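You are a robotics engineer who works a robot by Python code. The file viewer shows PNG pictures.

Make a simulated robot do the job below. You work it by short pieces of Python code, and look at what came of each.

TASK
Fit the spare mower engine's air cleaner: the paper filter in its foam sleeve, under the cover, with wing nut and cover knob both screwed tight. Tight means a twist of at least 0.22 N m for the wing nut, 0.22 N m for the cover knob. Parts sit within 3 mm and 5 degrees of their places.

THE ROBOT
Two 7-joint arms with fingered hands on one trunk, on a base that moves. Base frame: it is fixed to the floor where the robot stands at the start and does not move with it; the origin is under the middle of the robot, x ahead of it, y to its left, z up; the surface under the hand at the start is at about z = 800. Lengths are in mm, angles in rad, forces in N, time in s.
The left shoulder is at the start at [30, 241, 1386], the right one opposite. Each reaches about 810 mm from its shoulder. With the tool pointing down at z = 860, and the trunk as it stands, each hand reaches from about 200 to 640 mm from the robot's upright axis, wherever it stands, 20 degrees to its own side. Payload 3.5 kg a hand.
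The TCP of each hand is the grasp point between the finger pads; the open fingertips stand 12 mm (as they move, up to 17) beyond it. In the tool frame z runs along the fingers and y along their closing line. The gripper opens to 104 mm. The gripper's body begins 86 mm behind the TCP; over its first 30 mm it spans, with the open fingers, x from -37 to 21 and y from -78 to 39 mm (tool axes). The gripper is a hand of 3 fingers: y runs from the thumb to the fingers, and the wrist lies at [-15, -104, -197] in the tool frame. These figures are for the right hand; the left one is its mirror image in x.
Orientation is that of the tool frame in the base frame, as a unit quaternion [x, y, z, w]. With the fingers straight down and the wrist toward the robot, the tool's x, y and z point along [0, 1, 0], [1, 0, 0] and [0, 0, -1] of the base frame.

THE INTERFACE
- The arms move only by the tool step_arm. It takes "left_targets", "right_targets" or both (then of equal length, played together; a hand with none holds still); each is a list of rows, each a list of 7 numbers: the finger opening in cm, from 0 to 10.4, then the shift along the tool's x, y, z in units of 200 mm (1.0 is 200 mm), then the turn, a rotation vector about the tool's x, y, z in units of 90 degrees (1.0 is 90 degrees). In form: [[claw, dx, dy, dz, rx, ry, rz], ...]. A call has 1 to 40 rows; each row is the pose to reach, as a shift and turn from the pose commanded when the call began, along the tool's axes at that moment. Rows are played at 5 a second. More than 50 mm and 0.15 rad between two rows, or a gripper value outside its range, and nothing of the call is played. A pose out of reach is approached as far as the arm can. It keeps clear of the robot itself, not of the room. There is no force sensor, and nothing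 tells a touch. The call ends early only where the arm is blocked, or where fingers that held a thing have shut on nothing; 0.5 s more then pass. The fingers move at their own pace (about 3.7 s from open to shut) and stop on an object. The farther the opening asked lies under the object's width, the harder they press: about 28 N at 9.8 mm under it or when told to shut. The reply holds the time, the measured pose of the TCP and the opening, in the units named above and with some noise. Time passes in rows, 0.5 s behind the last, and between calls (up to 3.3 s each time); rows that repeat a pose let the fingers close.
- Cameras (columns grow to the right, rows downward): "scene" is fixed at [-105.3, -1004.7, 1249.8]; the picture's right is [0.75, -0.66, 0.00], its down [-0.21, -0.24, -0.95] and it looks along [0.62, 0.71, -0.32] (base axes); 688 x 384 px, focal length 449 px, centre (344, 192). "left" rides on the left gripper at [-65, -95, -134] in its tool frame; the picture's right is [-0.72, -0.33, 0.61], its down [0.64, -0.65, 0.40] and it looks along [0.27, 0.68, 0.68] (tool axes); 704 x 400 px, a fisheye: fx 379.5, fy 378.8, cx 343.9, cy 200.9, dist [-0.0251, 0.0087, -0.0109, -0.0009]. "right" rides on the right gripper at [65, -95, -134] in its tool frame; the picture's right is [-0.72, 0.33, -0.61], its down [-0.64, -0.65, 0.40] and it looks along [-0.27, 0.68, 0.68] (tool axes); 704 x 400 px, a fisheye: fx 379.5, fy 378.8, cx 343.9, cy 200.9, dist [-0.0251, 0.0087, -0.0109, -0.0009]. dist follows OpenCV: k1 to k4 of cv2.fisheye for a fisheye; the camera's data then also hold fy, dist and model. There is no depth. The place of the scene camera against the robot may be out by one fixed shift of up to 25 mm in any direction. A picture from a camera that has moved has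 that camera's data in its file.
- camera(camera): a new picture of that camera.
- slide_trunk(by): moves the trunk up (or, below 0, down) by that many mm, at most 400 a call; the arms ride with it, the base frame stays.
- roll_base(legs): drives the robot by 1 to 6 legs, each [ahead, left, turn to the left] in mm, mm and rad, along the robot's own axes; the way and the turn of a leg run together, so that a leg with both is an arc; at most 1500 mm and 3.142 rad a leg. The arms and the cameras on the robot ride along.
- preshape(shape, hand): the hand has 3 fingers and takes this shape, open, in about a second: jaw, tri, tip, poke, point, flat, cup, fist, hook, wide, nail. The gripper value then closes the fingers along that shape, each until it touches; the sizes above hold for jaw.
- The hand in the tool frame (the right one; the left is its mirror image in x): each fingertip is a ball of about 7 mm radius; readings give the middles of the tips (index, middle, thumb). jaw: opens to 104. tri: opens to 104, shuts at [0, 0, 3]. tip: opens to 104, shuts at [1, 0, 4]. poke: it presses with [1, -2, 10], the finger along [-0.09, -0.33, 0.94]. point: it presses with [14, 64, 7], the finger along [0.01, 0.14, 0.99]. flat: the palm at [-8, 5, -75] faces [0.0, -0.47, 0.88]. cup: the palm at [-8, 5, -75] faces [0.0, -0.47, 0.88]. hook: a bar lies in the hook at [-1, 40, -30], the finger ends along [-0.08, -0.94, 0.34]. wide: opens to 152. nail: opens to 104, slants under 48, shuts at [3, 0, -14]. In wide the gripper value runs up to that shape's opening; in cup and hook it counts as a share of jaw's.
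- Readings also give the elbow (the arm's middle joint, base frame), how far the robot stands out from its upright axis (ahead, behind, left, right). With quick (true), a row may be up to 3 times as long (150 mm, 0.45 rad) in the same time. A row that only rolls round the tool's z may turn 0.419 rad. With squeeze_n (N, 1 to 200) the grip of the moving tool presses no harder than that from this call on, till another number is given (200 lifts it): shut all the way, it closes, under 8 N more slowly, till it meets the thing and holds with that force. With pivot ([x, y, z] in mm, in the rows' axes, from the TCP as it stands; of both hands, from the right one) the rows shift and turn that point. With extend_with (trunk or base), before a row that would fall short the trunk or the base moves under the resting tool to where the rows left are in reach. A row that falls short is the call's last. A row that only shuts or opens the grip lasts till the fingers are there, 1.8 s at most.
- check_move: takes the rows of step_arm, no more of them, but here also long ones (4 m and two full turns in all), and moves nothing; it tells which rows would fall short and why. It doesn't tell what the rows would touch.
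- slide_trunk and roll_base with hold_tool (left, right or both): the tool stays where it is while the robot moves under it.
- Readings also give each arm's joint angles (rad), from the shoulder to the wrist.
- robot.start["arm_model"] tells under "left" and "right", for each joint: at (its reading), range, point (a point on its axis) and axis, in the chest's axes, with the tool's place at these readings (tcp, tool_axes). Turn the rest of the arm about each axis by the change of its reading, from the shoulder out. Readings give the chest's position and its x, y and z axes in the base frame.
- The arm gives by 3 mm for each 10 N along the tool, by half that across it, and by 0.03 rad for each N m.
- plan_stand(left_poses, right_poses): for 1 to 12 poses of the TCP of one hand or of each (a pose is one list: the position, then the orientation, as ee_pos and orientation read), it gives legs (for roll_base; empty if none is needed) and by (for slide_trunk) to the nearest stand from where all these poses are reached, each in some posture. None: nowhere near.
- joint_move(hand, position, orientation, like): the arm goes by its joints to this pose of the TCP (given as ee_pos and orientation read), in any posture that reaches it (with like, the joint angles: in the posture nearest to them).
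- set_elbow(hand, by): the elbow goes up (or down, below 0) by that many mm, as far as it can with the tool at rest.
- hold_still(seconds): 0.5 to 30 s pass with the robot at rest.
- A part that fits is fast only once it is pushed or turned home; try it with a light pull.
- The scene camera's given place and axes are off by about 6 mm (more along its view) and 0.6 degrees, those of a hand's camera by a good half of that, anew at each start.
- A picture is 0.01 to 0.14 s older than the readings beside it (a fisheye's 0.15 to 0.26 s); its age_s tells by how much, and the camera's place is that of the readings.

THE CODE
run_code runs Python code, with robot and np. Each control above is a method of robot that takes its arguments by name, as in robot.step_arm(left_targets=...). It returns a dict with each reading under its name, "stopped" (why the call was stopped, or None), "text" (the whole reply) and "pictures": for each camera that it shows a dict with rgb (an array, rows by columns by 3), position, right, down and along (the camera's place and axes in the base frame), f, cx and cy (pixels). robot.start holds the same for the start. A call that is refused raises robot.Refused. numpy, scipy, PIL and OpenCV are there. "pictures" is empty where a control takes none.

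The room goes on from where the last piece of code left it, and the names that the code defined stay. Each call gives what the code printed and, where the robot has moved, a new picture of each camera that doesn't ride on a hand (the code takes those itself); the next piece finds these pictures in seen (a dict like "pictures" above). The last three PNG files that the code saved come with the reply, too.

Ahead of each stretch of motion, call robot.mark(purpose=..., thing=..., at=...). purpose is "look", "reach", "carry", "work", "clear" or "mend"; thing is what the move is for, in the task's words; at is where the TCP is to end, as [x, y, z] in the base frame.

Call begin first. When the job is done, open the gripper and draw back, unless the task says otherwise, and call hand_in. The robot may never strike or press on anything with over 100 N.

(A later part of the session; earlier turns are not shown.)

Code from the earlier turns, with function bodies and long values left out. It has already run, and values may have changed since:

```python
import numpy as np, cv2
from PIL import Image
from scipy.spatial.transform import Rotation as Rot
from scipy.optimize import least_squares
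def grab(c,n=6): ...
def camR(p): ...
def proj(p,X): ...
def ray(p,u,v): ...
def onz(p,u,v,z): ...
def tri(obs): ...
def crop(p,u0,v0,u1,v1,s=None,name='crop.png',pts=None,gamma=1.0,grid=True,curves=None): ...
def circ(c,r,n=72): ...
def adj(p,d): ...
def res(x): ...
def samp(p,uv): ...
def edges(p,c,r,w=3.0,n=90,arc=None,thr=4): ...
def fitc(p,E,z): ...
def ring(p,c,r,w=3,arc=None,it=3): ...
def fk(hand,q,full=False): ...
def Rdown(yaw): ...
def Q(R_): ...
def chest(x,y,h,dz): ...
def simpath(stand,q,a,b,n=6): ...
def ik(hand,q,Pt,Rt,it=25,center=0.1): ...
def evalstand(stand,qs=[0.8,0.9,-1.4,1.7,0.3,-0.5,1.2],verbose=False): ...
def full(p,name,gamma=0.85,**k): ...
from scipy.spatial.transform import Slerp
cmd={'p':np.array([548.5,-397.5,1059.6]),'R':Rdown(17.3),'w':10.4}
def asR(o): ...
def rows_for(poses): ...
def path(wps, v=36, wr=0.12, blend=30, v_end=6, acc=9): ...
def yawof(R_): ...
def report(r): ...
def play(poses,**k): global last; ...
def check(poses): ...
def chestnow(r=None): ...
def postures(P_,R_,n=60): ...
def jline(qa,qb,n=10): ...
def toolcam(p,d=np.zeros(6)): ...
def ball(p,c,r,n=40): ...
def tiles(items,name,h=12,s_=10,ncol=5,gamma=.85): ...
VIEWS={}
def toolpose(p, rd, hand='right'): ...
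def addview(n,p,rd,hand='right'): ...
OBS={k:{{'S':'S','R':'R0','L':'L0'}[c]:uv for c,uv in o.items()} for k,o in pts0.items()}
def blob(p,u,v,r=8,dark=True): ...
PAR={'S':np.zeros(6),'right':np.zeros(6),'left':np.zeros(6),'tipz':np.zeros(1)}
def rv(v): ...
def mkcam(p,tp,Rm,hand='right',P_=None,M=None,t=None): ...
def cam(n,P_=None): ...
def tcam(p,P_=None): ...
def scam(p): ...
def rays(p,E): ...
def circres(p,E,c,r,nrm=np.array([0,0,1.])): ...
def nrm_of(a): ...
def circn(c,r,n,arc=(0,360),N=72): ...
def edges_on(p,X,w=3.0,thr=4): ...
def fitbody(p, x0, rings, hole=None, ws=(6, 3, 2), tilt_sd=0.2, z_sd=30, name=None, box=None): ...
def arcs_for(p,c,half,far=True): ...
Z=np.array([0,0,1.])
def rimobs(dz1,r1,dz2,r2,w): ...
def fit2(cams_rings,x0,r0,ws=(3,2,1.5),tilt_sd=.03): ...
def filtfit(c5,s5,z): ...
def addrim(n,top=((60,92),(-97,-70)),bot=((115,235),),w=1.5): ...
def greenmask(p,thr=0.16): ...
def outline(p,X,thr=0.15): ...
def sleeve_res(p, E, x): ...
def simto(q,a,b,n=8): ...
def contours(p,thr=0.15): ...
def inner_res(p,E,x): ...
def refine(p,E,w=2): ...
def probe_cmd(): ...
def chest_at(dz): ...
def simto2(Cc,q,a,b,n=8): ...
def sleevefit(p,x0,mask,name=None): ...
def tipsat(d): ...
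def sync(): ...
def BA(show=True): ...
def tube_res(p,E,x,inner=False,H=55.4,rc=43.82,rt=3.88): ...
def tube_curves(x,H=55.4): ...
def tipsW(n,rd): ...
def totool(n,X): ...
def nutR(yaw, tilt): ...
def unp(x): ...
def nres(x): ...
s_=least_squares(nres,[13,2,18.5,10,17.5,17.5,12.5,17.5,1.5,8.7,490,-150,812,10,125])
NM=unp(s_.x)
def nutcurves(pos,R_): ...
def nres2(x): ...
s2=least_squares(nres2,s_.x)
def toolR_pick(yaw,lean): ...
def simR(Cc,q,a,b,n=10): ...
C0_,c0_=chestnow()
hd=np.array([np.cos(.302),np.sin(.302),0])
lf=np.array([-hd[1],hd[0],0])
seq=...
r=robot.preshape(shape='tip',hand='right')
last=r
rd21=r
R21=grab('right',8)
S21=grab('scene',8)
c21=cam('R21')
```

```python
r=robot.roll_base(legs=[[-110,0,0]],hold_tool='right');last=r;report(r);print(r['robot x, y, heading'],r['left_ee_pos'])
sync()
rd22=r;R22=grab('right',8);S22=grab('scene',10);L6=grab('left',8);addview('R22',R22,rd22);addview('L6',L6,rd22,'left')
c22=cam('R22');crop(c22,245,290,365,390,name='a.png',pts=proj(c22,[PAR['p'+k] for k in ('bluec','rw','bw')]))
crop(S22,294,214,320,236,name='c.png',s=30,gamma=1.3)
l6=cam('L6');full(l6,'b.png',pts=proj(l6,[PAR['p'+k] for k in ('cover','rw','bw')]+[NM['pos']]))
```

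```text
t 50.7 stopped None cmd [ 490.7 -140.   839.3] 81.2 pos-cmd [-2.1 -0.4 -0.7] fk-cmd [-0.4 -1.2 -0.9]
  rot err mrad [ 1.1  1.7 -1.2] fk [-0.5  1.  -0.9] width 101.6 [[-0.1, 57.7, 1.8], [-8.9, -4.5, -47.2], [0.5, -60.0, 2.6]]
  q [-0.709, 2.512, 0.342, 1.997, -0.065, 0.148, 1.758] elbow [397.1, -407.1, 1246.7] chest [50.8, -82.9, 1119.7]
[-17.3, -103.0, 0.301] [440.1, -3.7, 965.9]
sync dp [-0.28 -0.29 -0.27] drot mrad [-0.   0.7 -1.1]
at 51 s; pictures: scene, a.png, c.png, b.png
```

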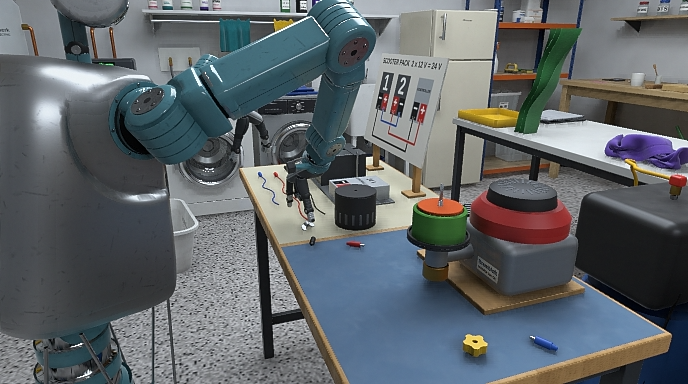

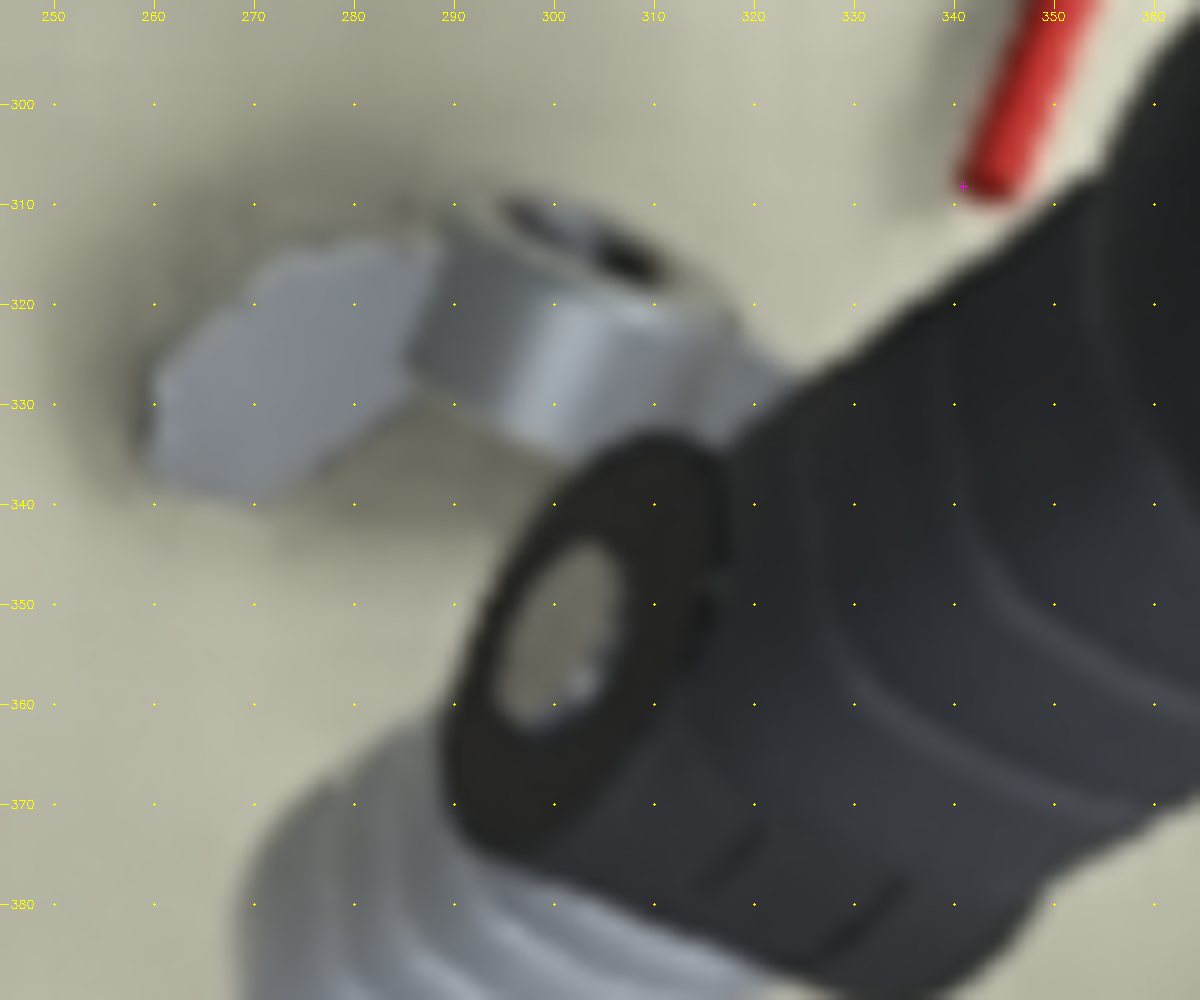

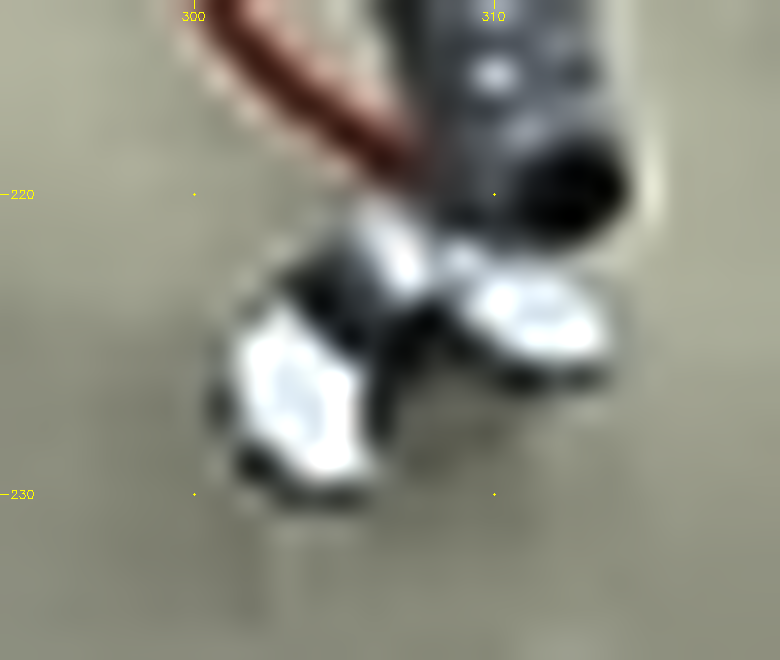

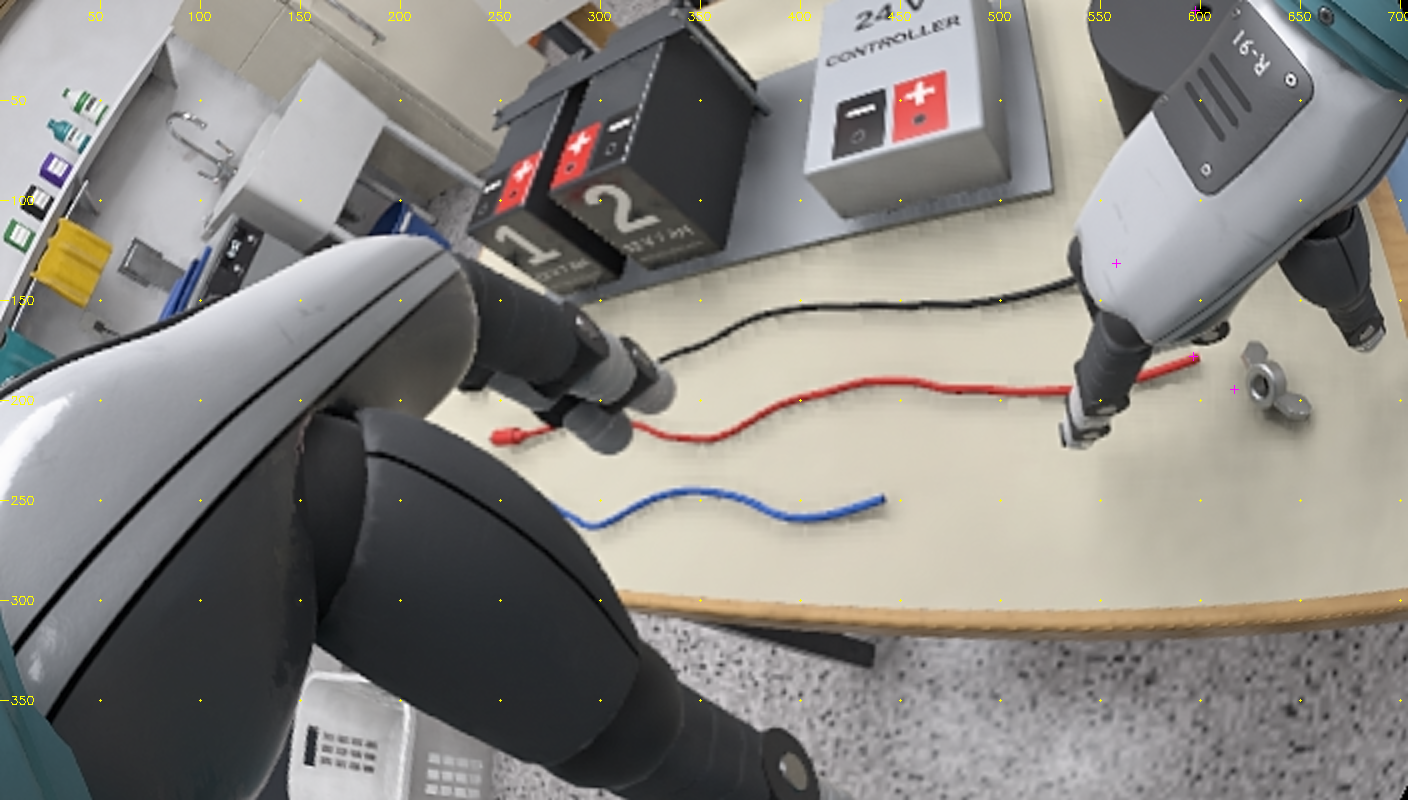

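```python
crop(l6,585,160,665,225,name='a.png',gamma=1.1,pts=proj(l6,[PAR['prw']]))
tiles([('R22 '+k,cam('R22'),PAR['p'+k]) for k in ['bluec','rw']]+[('L6 cover',l6,PAR['pcover'])],'b.png',ncol=3,s_=12)
```

```text
at 51 s; pictures: a.png, b.png
```

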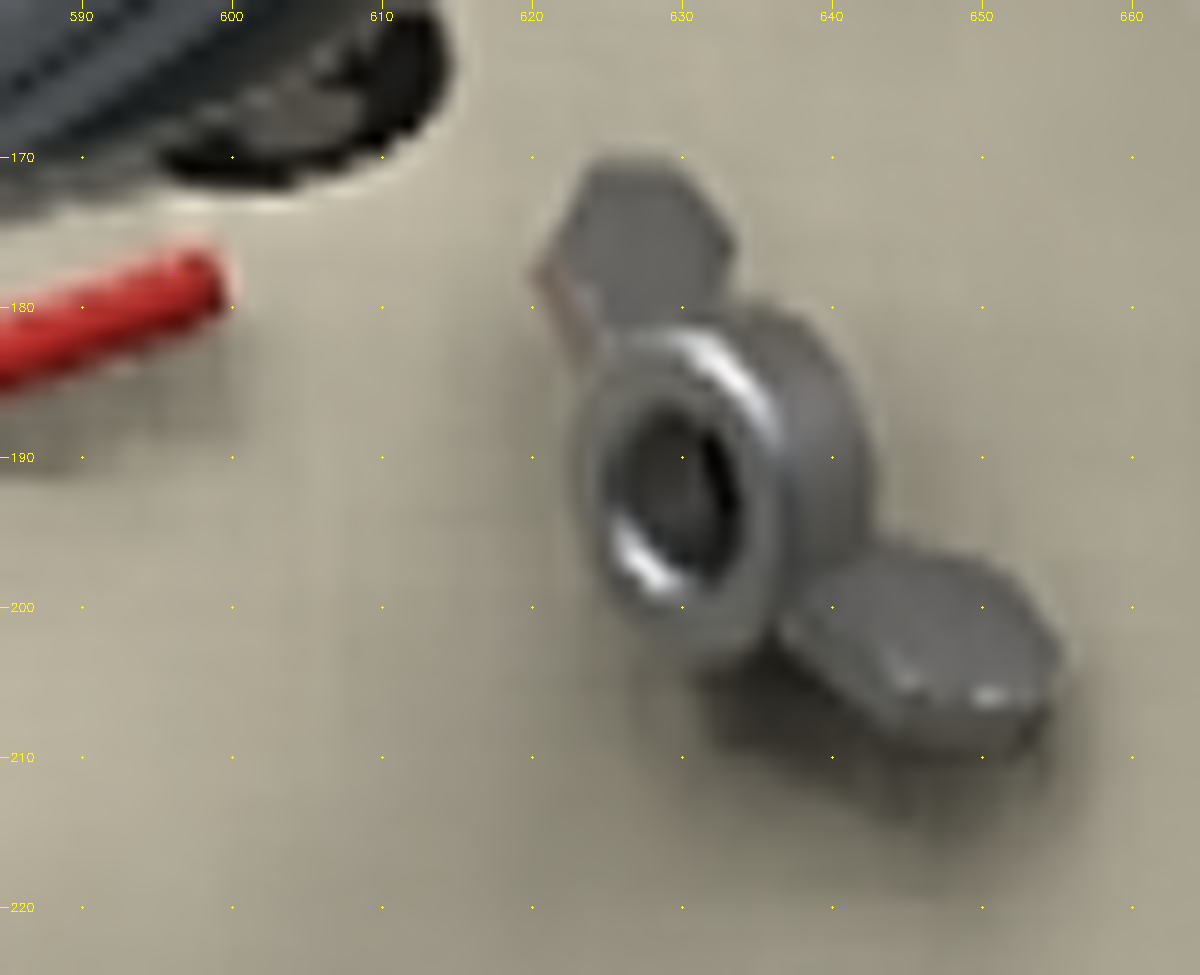

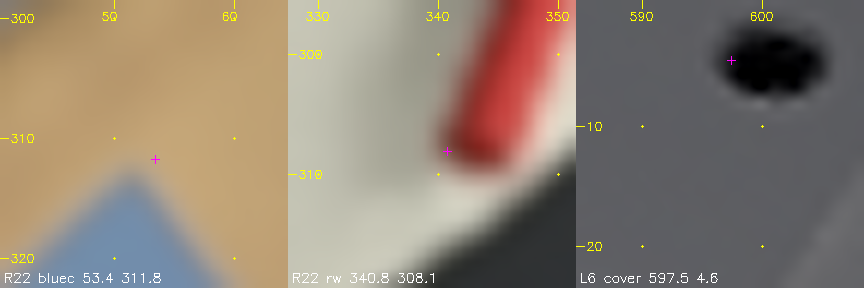

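```python
for k in ('bluec','rw','bw'): OBS[k].pop('R20',None)
OBS['bluec']['R22']=(51.7,312.0);OBS['rw']['R22']=(342.7,309.0);OBS['rw']['L6']=(599.2,178.3);OBS['cover']['L6']=(600.7,4.6)
OBS['nb']={'R22':(302.8,313.8),'L6':(629.3,193)}
BA(show=['right','left','vR22','vL6','pnb','pbluec','pstudb','pstud','pcover'])
c22=cam('R22');l6=cam('L6');s22=scam(S22)
NM['V']=np.array([[15.4,3.8],[19.55,12.2],[17.65,18.3],[11.75,18.3]]);NM['H']=9.3;NM['t']=1.6
def nutfit(obs,x0,free_roll=False):
    V=NM['V']
    def mk(x): return x[:3],nutR(x[3],x[4])@Rot.from_euler('z',x[5],degrees=True).as_matrix()
    def res(x):
        pos,R_=mk(x);r=[x[5]/(10 if free_roll else .1)]
        for p,loc,uv in obs: r+=list(proj(p,pos+R_@np.array(loc))[0]-uv)
        return np.array(r)
    s=least_squares(res,x0,loss='soft_l1');print(s.x.round(2),np.abs(s.fun).round(1));return (*mk(s.x),s.x)
vx=lambda s,i,w=1:[s*NM['V'][i,0],w*NM['t'],NM['V'][i,1]]
ob=[(c22,vx(-1,0),(272.5,315.3)),(c22,vx(-1,1),(259.7,327)),(c22,vx(-1,2),(259,337.7)),(c22,vx(-1,3),(270,341.3)),(c22,[0,0,0],(302.8,313.8)),(l6,[0,0,0],(629.3,193)),
(l6,vx(1,0),(621.5,175.5)),(l6,vx(1,1),(624.3,170)),(l6,vx(1,2),(629.3,170)),(l6,vx(1,3),(633.8,175.5)),(l6,vx(-1,0),(644.5,204.7)),(l6,vx(-1,1),(651,205.8)),(l6,vx(-1,2),(655.5,203.3)),(l6,vx(-1,3),(651,196.8)),
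(s22,vx(-1,3),(306,229.3)),(s22,vx(-1,2),(303.5,229.4)),(s22,vx(1,2),(313.9,225.1)),(s22,vx(1,3),(311.5,225.4))]
npos,NR,nx=nutfit(ob,[495,-160,811,4,122,0])
cu=nutcurves(npos,NR)
crop(c22,245,295,335,355,name='a.png',curves=[proj(c22,c) for c in cu],s=10)
crop(l6,610,160,665,220,name='b.png',curves=[proj(l6,c) for c in cu],s=10)
print('corners',[(npos+NR@[s*19.55,0,12.2]).round(1) for s in (-1,1)],'tips low',(npos+NR@[17,-1.6,18.3]).round(1),'hub low',(npos+NR@[0,-7.7,9.3]).round(1))
```

```text
cost 96.9 708
right [ 0.1 -2.   0. ] [ 1.3 -1.4 -1.9] +- [0.7 0.7 0.9]
left [0.1 9.6 5.6] [-0.4  0.1 -1.2] +- [1.2 1.5 1.3]
pcover [ 608.2 -213.   887.7] [] +- [0.9 0.8 1. ]
pstud [ 522.  -535.4 1002.6] [] +- [1.  0.6 1. ]
pstudb [ 522.  -535.4  915.1] [] +- [1.  0.6 1.2]
pbluec [ 386.2 -213.3  800.9] [] +- [0.8 0.7 0.7]
vR22 [ 0.1  0.7 -1.9] [ 0.2 -0.2  1.5] +- [0.6 0.6 0.6]
vL6 [ 1.2  1.2 -0.1] [ 0.2 -0.1  0.7] +- [0.8 0.7 0.6]
pnb [ 492.1 -157.2  812.2] [] +- [0.9 0.8 1.2]
[ 4.9209e+02 -1.5732e+02  8.1268e+02  1.1370e+01  1.2579e+02  1.0000e-02] [0.1 1.7 1.  0.5 0.  0.1 0.7 0.2 0.2 0.3 0.  0.1 0.3 0.  0.7 0.  0.6 0.5
 0.8 0.3 0.4 0.1 0.1 2.  0.4 0.  0.8 0.2 0.2 0.3 0.1 1.1 0.8 0.5 0.6 1.3
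 1. ]
corners [array([ 474.9, -170.9,  805.5]), array([ 513.2, -163.2,  805.5])] tips low [ 511.5 -167.6  800.7] hub low [ 492.7 -160.3  801. ]
at 51 s; pictures: a.png, b.png
```

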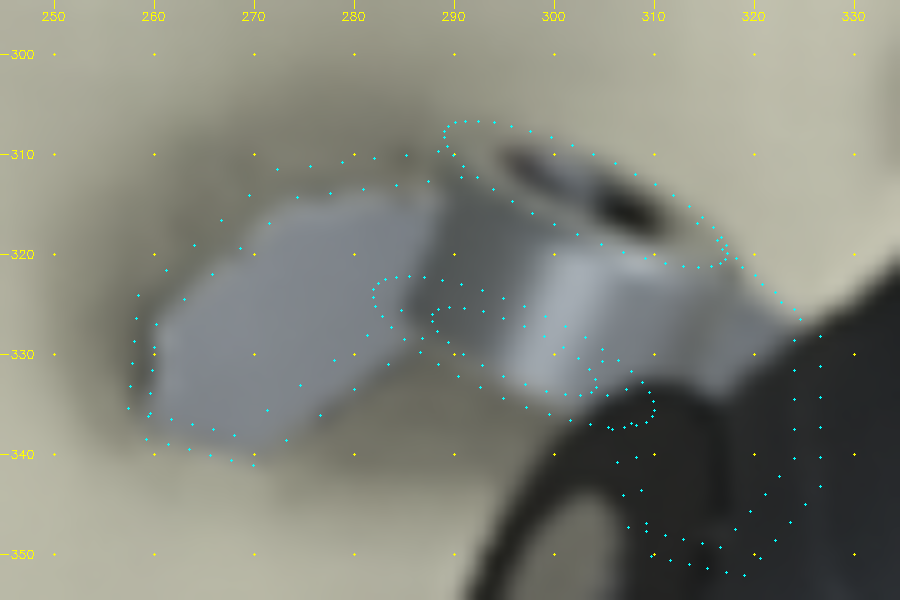

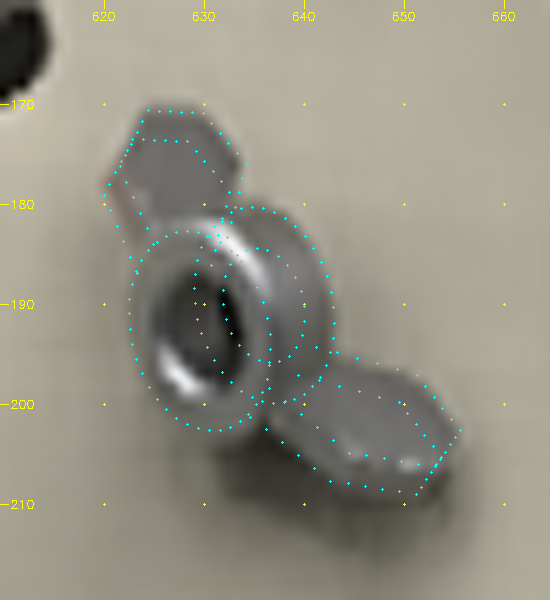

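```python
Rp=toolR_pick(11.4,32)
B=npos+NR@[0,1.45,10.7];gp=B-3.6*Rp[:,2]-0.3*Rp[:,0];print(B,gp)
pp=path([(gp+[0,0,18],Rp,5.2)],v=30,wr=0.11)
t=robot.check_move(right_targets=rows_for(pp+[(gp+[0,0,dz],Rp,5.2) for dz in (12,6,0,-6)]))['text'];print(len(pp),t)
if t.startswith('every'):
    robot.mark(purpose='mend',thing='wing nut',at=[float(v) for v in gp])
    r=play(pp,squeeze_n=200)
    rd23=r;R23=grab('right',8);S23=grab('scene',10);L7=grab('left',8);addview('R23',R23,rd23);addview('L7',L7,rd23,'left');PAR['vL7']=PAR['vL6'].copy()
    c23=cam('R23');F=tipsW('R23',rd23);cu=nutcurves(npos,NR);print(F.round(1))
    crop(c23,260,190,400,350,name='a.png',curves=[proj(c23,c) for c in cu]+[ball(c23,f,7) for f in F])
    l7=dict(cam('L6'));l7['rgb']=L7['rgb'];crop(l7,570,120,704,260,name='b.png',curves=[proj(l7,c) for c in cu]+[ball(l7,f,7) for f in F])
    s23=scam(S23);crop(s23,285,195,335,240,name='c.png',s=16,curves=[ball(s23,f,7,20) for f in F])
```

```text
[ 493.96898802 -166.66042918  807.59596499] [ 494.39634766 -168.7798968   810.48996235]
15 every row is in reach
right fingertips at the last pose, as now bent (base frame): [[551.0, -156.0, 803.0], [497.0, -202.0, 839.0], [435.0, -180.0, 803.0]]
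t 54.2 stopped None cmd [ 494.4 -168.8  828.5] 11.4 pos-cmd [0.4 0.4 0.5] fk-cmd [0.4 0.  0.7]
  rot err mrad [-1.3 -0.5  2.8] fk [ 2.4 -2.2  4. ] width 50.6 [[0.2, 32.4, 3.9], [-8.9, -4.5, -47.2], [0.1, -33.3, 2.9]]
  q [-0.956, 1.984, 0.571, 2.243, 0.223, -0.476, 2.227] elbow [345.7, -524.7, 1147.5] chest [50.0, -82.2, 1120.5]
  NOTE ["right joints allow a turn about the tool's z of: [2.618, -0.349]"]
[[ 526.6 -160.7  825.5]
 [ 497.4 -202.2  864. ]
 [ 462.4 -174.4  826.2]]
at 54 s; pictures: scene, a.png, b.png, c.png
```

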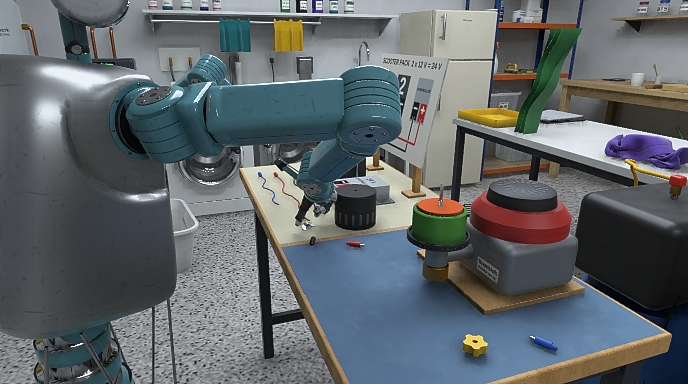

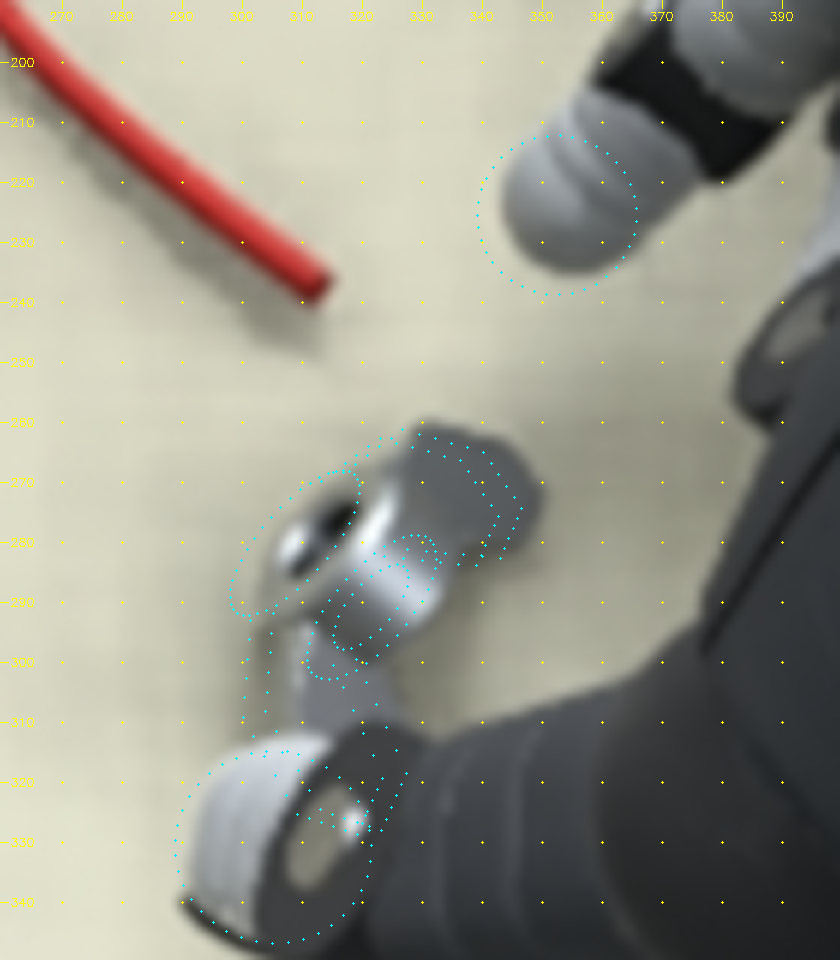

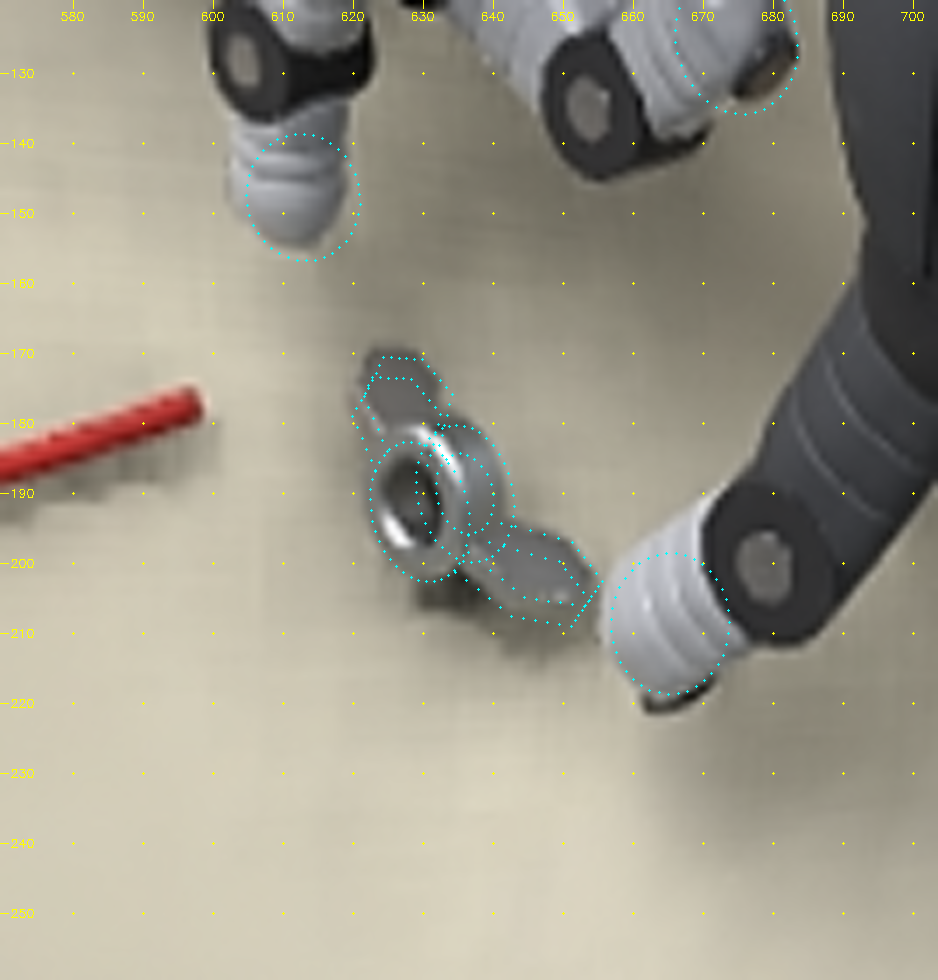

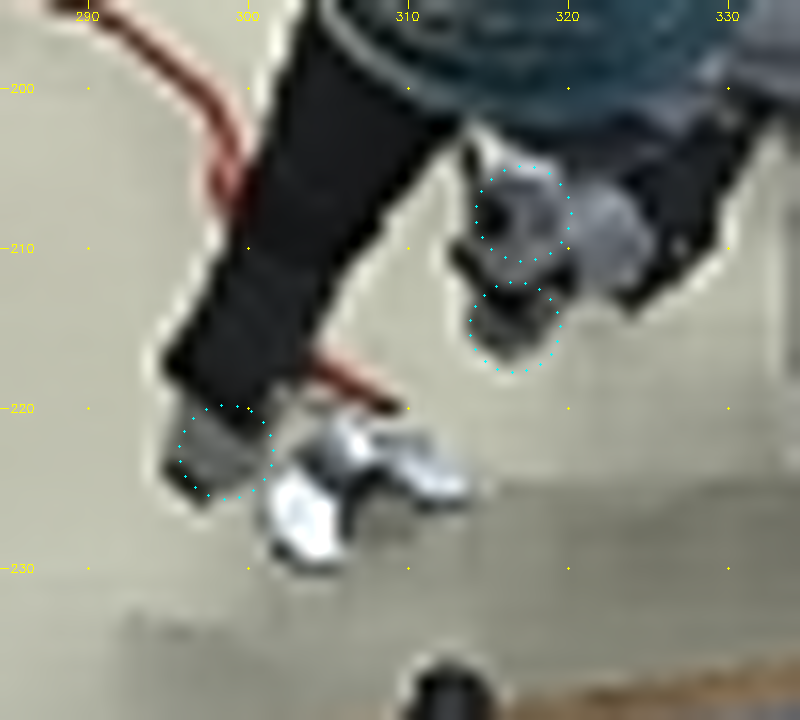

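```python
def regview(n,obs,sd=(1.2,1.2,1.0),sr=.002,extra=None):
    def res(e):
        P_=dict(PAR);P_['v'+n]=e;c=cam(n,P_)
        r=[((proj(c,[X for X,uv in obs])-[uv for X,uv in obs])/0.7).ravel(),e[:3]/sd,e[3:]/sr]
        if extra: r.append(extra(c,e))
        return np.concatenate(r)
    s=least_squares(res,np.zeros(6),loss='soft_l1',x_scale=[1,1,1,.002,.002,.002]);PAR['v'+n]=s.x;print(n,'corr',s.x[:3].round(2),(1000*s.x[3:]).round(1),'res',np.abs(s.fun[:2*len(obs)]*.7).round(1))
NP=lambda loc:npos+NR@np.array(loc)
regview('L7',[(NP([0,0,0]),(628.1,191.6)),(PAR['prw'],(598.3,177.2))])
def tipres(n,rd,items):
    V=VIEWS[n];Ft=np.array(rd['right_fingertips'])
    def f(c,e):
        Rm=rv(e[3:])@V['R'];return np.concatenate([(proj(p,V['tp']+e[:3]+Rm@(Ft[i]+o))[0]-uv)/sg for p,i,o,uv,sg in items])
    return f
l7=cam('L7')
ex=tipres('R23',rd23,[(l7,0,[0,0,-1.5],(611,146.3),1.2),(l7,2,[0,0,0],(664,208.5),1.2),(s23,0,[0,0,-1.5],(316.4,214.2),.6),(s23,2,[0,0,0],(297.9,222.6),.6)])
regview('R23',[(NP([0,0,0]),(312.7,278.7)),(NP(vx(1,0)),(330.5,259.7)),(NP(vx(1,1)),(344.5,262.7)),(NP(vx(1,2)),(350.5,272)),(NP(vx(1,3)),(347,280.5)),(PAR['prw'],(313.5,238.7))],extra=ex)
F=tipsW('R23',rd23);print(F.round(1),'mid - target',((F[0]+F[2])/2-B).round(2));print('in nut frame after drop',((F[[0,2]]-[0,0,((F[0]+F[2])/2-B)[2]]-npos)@NR).round(1))
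```

```text
L7 corr [-0.44  0.49 -0.15] [ 0.3  0.2 -0. ] res [0.2 0.1 0.3 0.1]
R23 corr [-1.95  1.28 -0.17] [ 0.2  0.5 -0. ] res [0.  0.3 0.2 0.  0.5 0.8 0.2 0.8 0.2 0.6 0.1 0.7]
[[ 524.7 -159.4  825.3]
 [ 495.5 -200.9  863.8]
 [ 460.4 -173.2  826.1]] mid - target [-1.41  0.37 18.09]
in nut frame after drop [[ 31.5   0.5  10.1]
 [-34.2   1.6  10.3]]
at 54 s; pictures: none, as the robot has not moved
```

```python
g=cmd['p']+[1.1,-0.3,-18.2]
r=play(path([(g,Rp,4.7)],v=8,v_end=3,acc=3))
rd24=r;R24=grab('right',8);S24=grab('scene',10);L8=grab('left',8);addview('R24',R24,rd24);addview('L8',L8,rd24,'left');PAR['vL8']=PAR['vL7'].copy()
c24=cam('R24');F=tipsW('R24',rd24);print(F.round(1))
crop(c24,280,195,400,335,name='a.png',curves=[ball(c24,f,7) for f in F])
l8=dict(cam('L7'));l8['rgb']=L8['rgb'];crop(l8,585,140,690,245,name='b.png',curves=[ball(l8,f,7) for f in F])
s24=scam(S24);crop(s24,285,200,335,245,name='c.png',s=16,curves=[ball(s24,f,7,20) for f in F])
```

```text
t 55.5 stopped None cmd [ 495.5 -169.1  810.3] 11.4 pos-cmd [ 0.9 -1.1  2.1] fk-cmd [ 0.5 -0.8  1.3]
  rot err mrad [ 1.9 -1.4  6.9] fk [ 1.4 -0.1  7.1] width 47.1 [[-0.1, 30.2, 4.3], [-8.9, -4.5, -47.2], [0.8, -31.5, 3.0]]
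  q [-1.004, 2.019, 0.557, 2.206, 0.096, -0.463, 2.346] elbow [354.7, -516.1, 1141.8] chest [50.1, -82.6, 1119.8]
  NOTE ["right joints allow a turn about the tool's z of: [2.618, -0.349]"]
[[ 525.5 -161.3  808.2]
 [ 498.6 -202.5  847. ]
 [ 465.1 -173.8  809.7]]
at 56 s; pictures: scene, a.png, b.png, c.png
```

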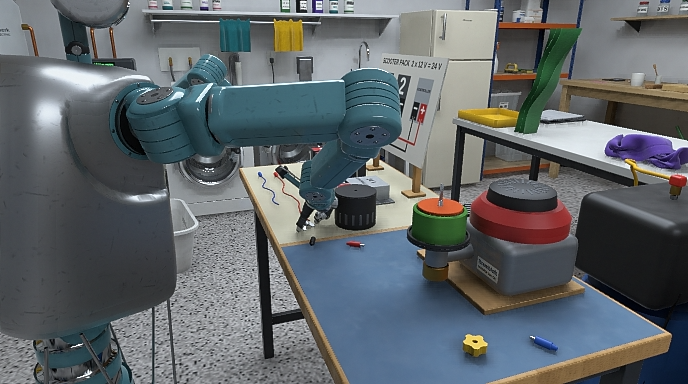

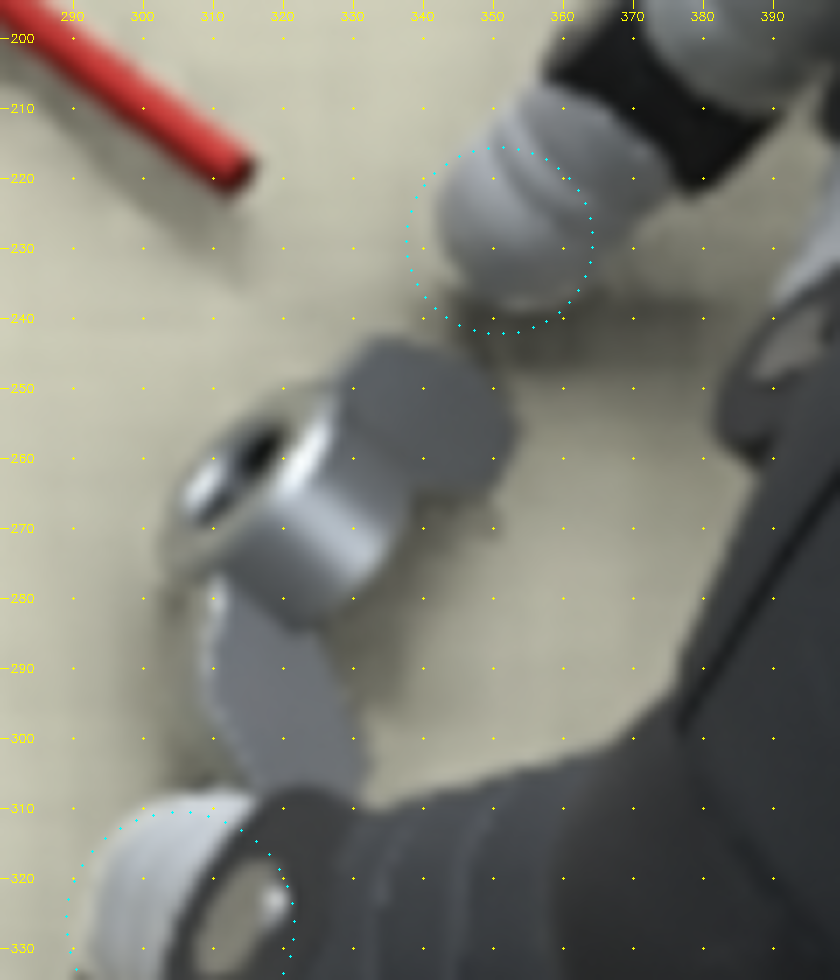

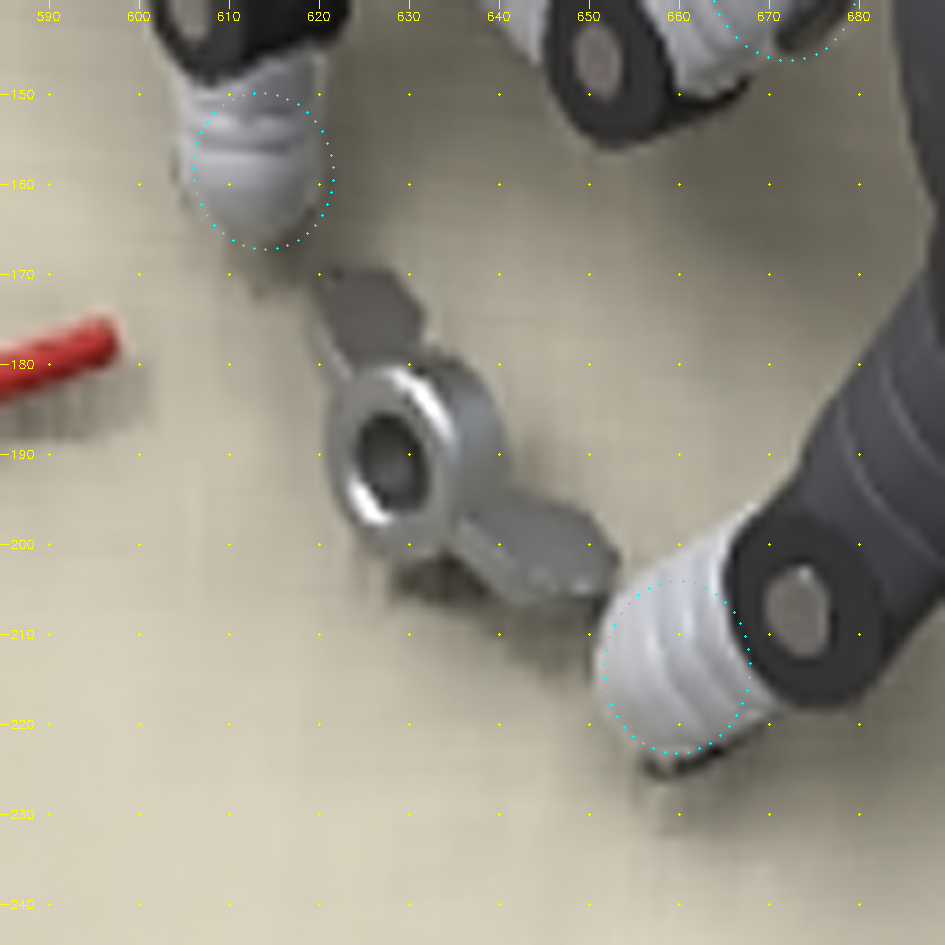

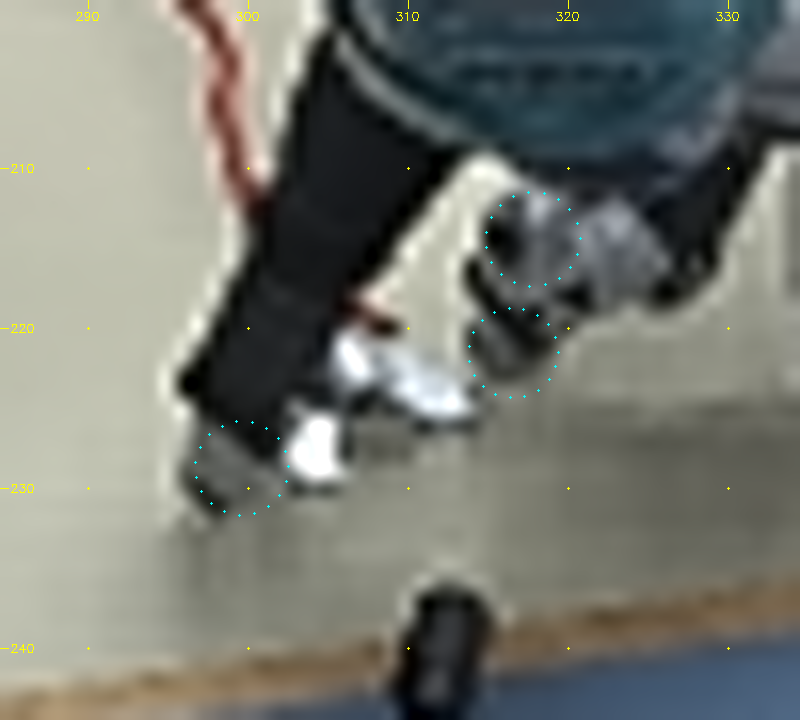

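```python
regview('L8',[(NP([0,0,0]),(627.4,191.3)),(PAR['prw'],(597.6,177.0))]);l8=cam('L8')
ex=tipres('R24',rd24,[(l8,0,[0,0,-1.5],(612.3,157),1.2),(l8,2,[0,0,0],(659.5,213.3),1.2),(s24,0,[0,0,-1.5],(316.5,220.6),.6),(s24,2,[0,0,0],(298.9,228.6),.6)])
regview('R24',[(NP([0,0,0]),(312.8,262)),(NP(vx(1,0)),(333,242.5)),(NP(vx(1,1)),(347.5,246)),(NP(vx(1,2)),(353.8,256)),(NP(vx(1,3)),(349.5,265)),(NP(vx(-1,0)),(309.5,297)),(NP(vx(-1,3)),(332.3,301.5)),(PAR['prw'],(314.3,220.3))],extra=ex)
F=tipsW('R24',rd24);print(F.round(1));print('in nut frame',((F[[0,2]]-npos)@NR).round(1))
c24=cam('R24');crop(c24,280,195,400,350,name='a.png',curves=[proj(c24,c) for c in cu]+[ball(c24,f,7) for f in F]+[proj(c24,np.linspace(F[0],F[2],30))])
```

```text
L8 corr [-0.42  0.49 -0.15] [ 0.3  0.2 -0. ] res [0.2 0.  0.3 0.1]
R24 corr [-1.76  1.12  0.05] [-0.   0.4 -0. ] res [0.4 0.6 0.5 0.3 0.7 0.8 0.2 0.9 0.3 0.6 1.3 5.8 1.  1.6 0.1 0.1]
[[ 523.8 -160.2  808.2]
 [ 496.9 -201.4  847.1]
 [ 463.4 -172.7  809.7]]
in nut frame [[ 30.5   1.7  10. ]
 [-31.2   3.1   9.4]]
at 56 s; pictures: a.png
```

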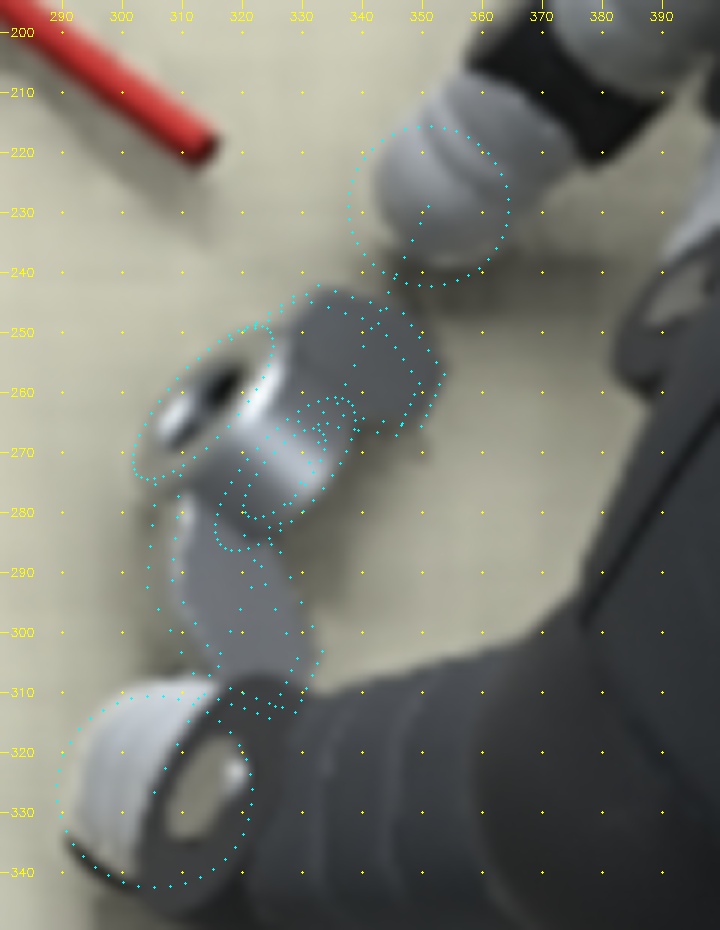

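```python
e_=NR[:,0];sdir=np.array([NR[0,2],NR[1,2],0]);sdir/=np.linalg.norm(sdir)
dR=Rot.from_rotvec(np.cross(e_,Z)*np.radians(1.0)).as_matrix();print((dR@(-30*e_))[2])
Rp2=dR@Rp;g=cmd['p']+1.0*sdir+[0,0,0.5]
r=play([(g,Rp2,4.7),(g,Rp2,0.0),(g,Rp2,0.0)],squeeze_n=3)
rd25=r;R25=grab('right',8);L9=grab('left',8);addview('R25',R25,rd25)
c25=cam('R25');F=tipsW('R25',rd25)
crop(c25,280,195,400,335,name='a.png',curves=[ball(c25,f,7) for f in F])
crop(L9,585,140,690,245,name='b.png')
```

```text
-0.5270037957115183
t 57.1 stopped None cmd [ 495.7 -170.1  810.8] 11.4 pos-cmd [0.8 0.1 0.5] fk-cmd [-1.  -0.6  0.8]
  rot err mrad [1.3 1.  2.6] fk [3.4 1.9 3.1] width 34.0 [[0.1, 21.0, 4.4], [-9.1, -3.8, -50.9], [1.2, -27.7, 3.0]]
  q [-1.023, 2.0, 0.572, 2.218, 0.065, -0.48, 2.351] elbow [355.1, -522.1, 1140.3] chest [50.1, -82.5, 1119.7]
  NOTE ["right joints allow a turn about the tool's z of: [2.793, -0.349]"]
at 57 s; pictures: scene, a.png, b.png
```

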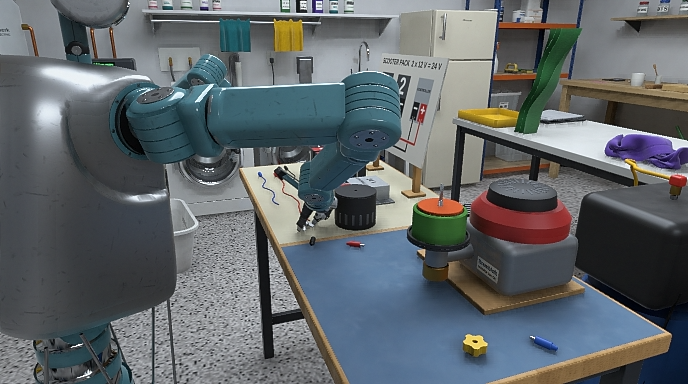

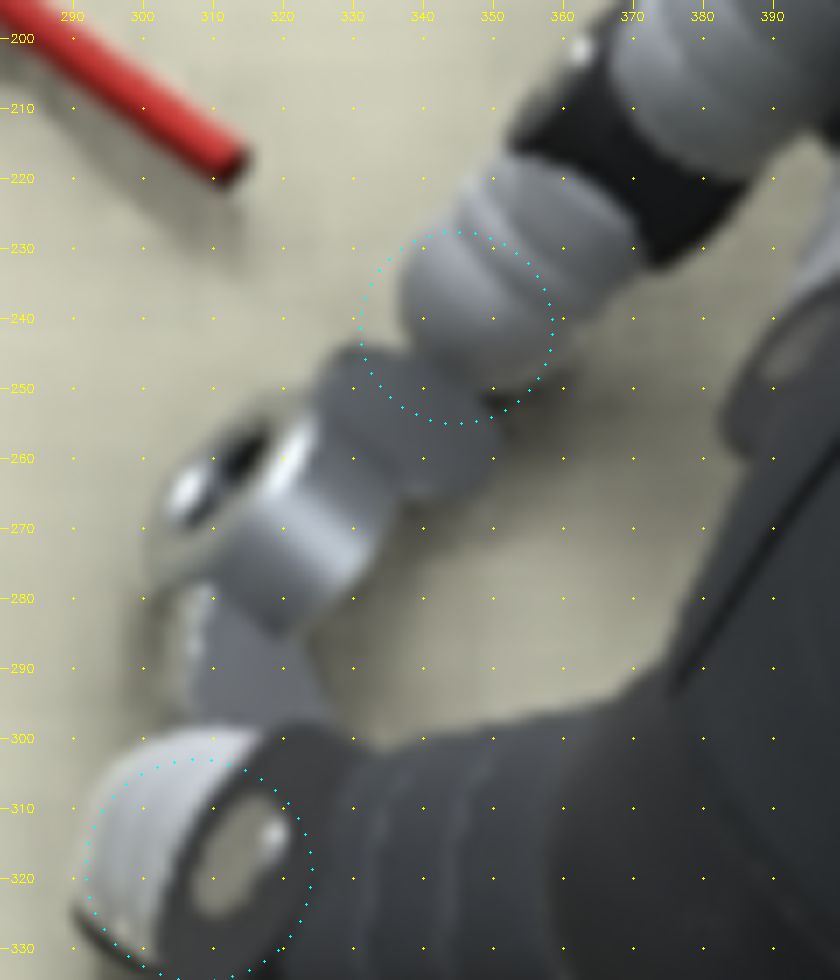

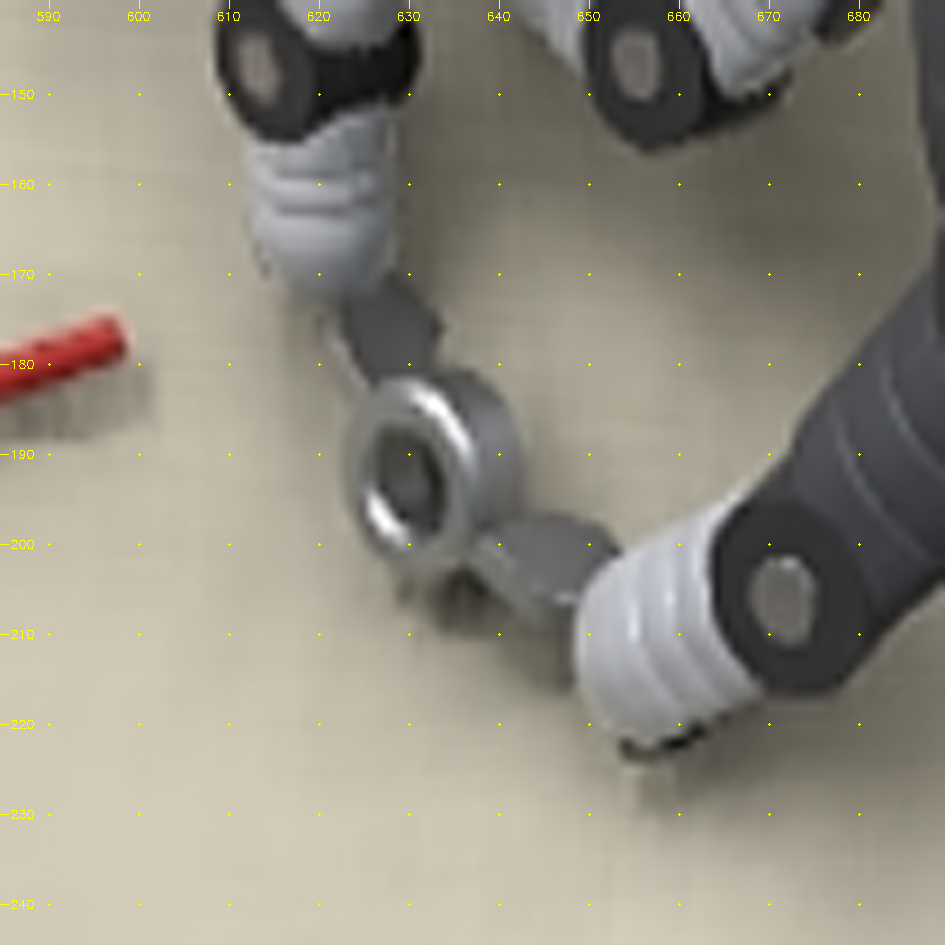

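```python
g=cmd['p'].copy()
r=play([(g+[0,0,dz],Rp2,0.0) for dz in (2,5,9)])
rd26=r;R26=grab('right',8);L10=grab('left',8);addview('R26',R26,rd26)
c1=crop(R25,285,215,375,335,s=7,name=None);c2=crop(R26,285,215,375,335,s=7,name=None)
Image.fromarray(np.hstack([c1,c2])).save('a.png')
crop(L10,585,130,690,235,name='b.png')
```

```text
t 58.4 stopped stopped in row 3 (right hand): the held thing left the tool; the commanded pose is now the measured one cmd [ 495.7 -170.1  819.8] 11.4 pos-cmd [ 0.3 -0.9 -0.8] fk-cmd [-0.3 -0.9 -0.8]
  rot err mrad [ 0.4 -3.2  1.5] fk [ 2.1 -1.5  1.7] width 17.4 [[0.0, 15.1, 3.5], [-9.2, -4.5, -48.2], [0.7, -18.0, 3.1]]
  q [-0.981, 1.995, 0.552, 2.234, 0.098, -0.483, 2.328] elbow [349.0, -522.0, 1145.2] chest [50.6, -82.5, 1119.6]
  NOTE ["right joints allow a turn about the tool's z of: [2.793, -0.349]", 'stopped in row 3 (right hand): the held thing left the tool; the commanded pose is now the measured one']
at 59 s; pictures: scene, a.png, b.png
```

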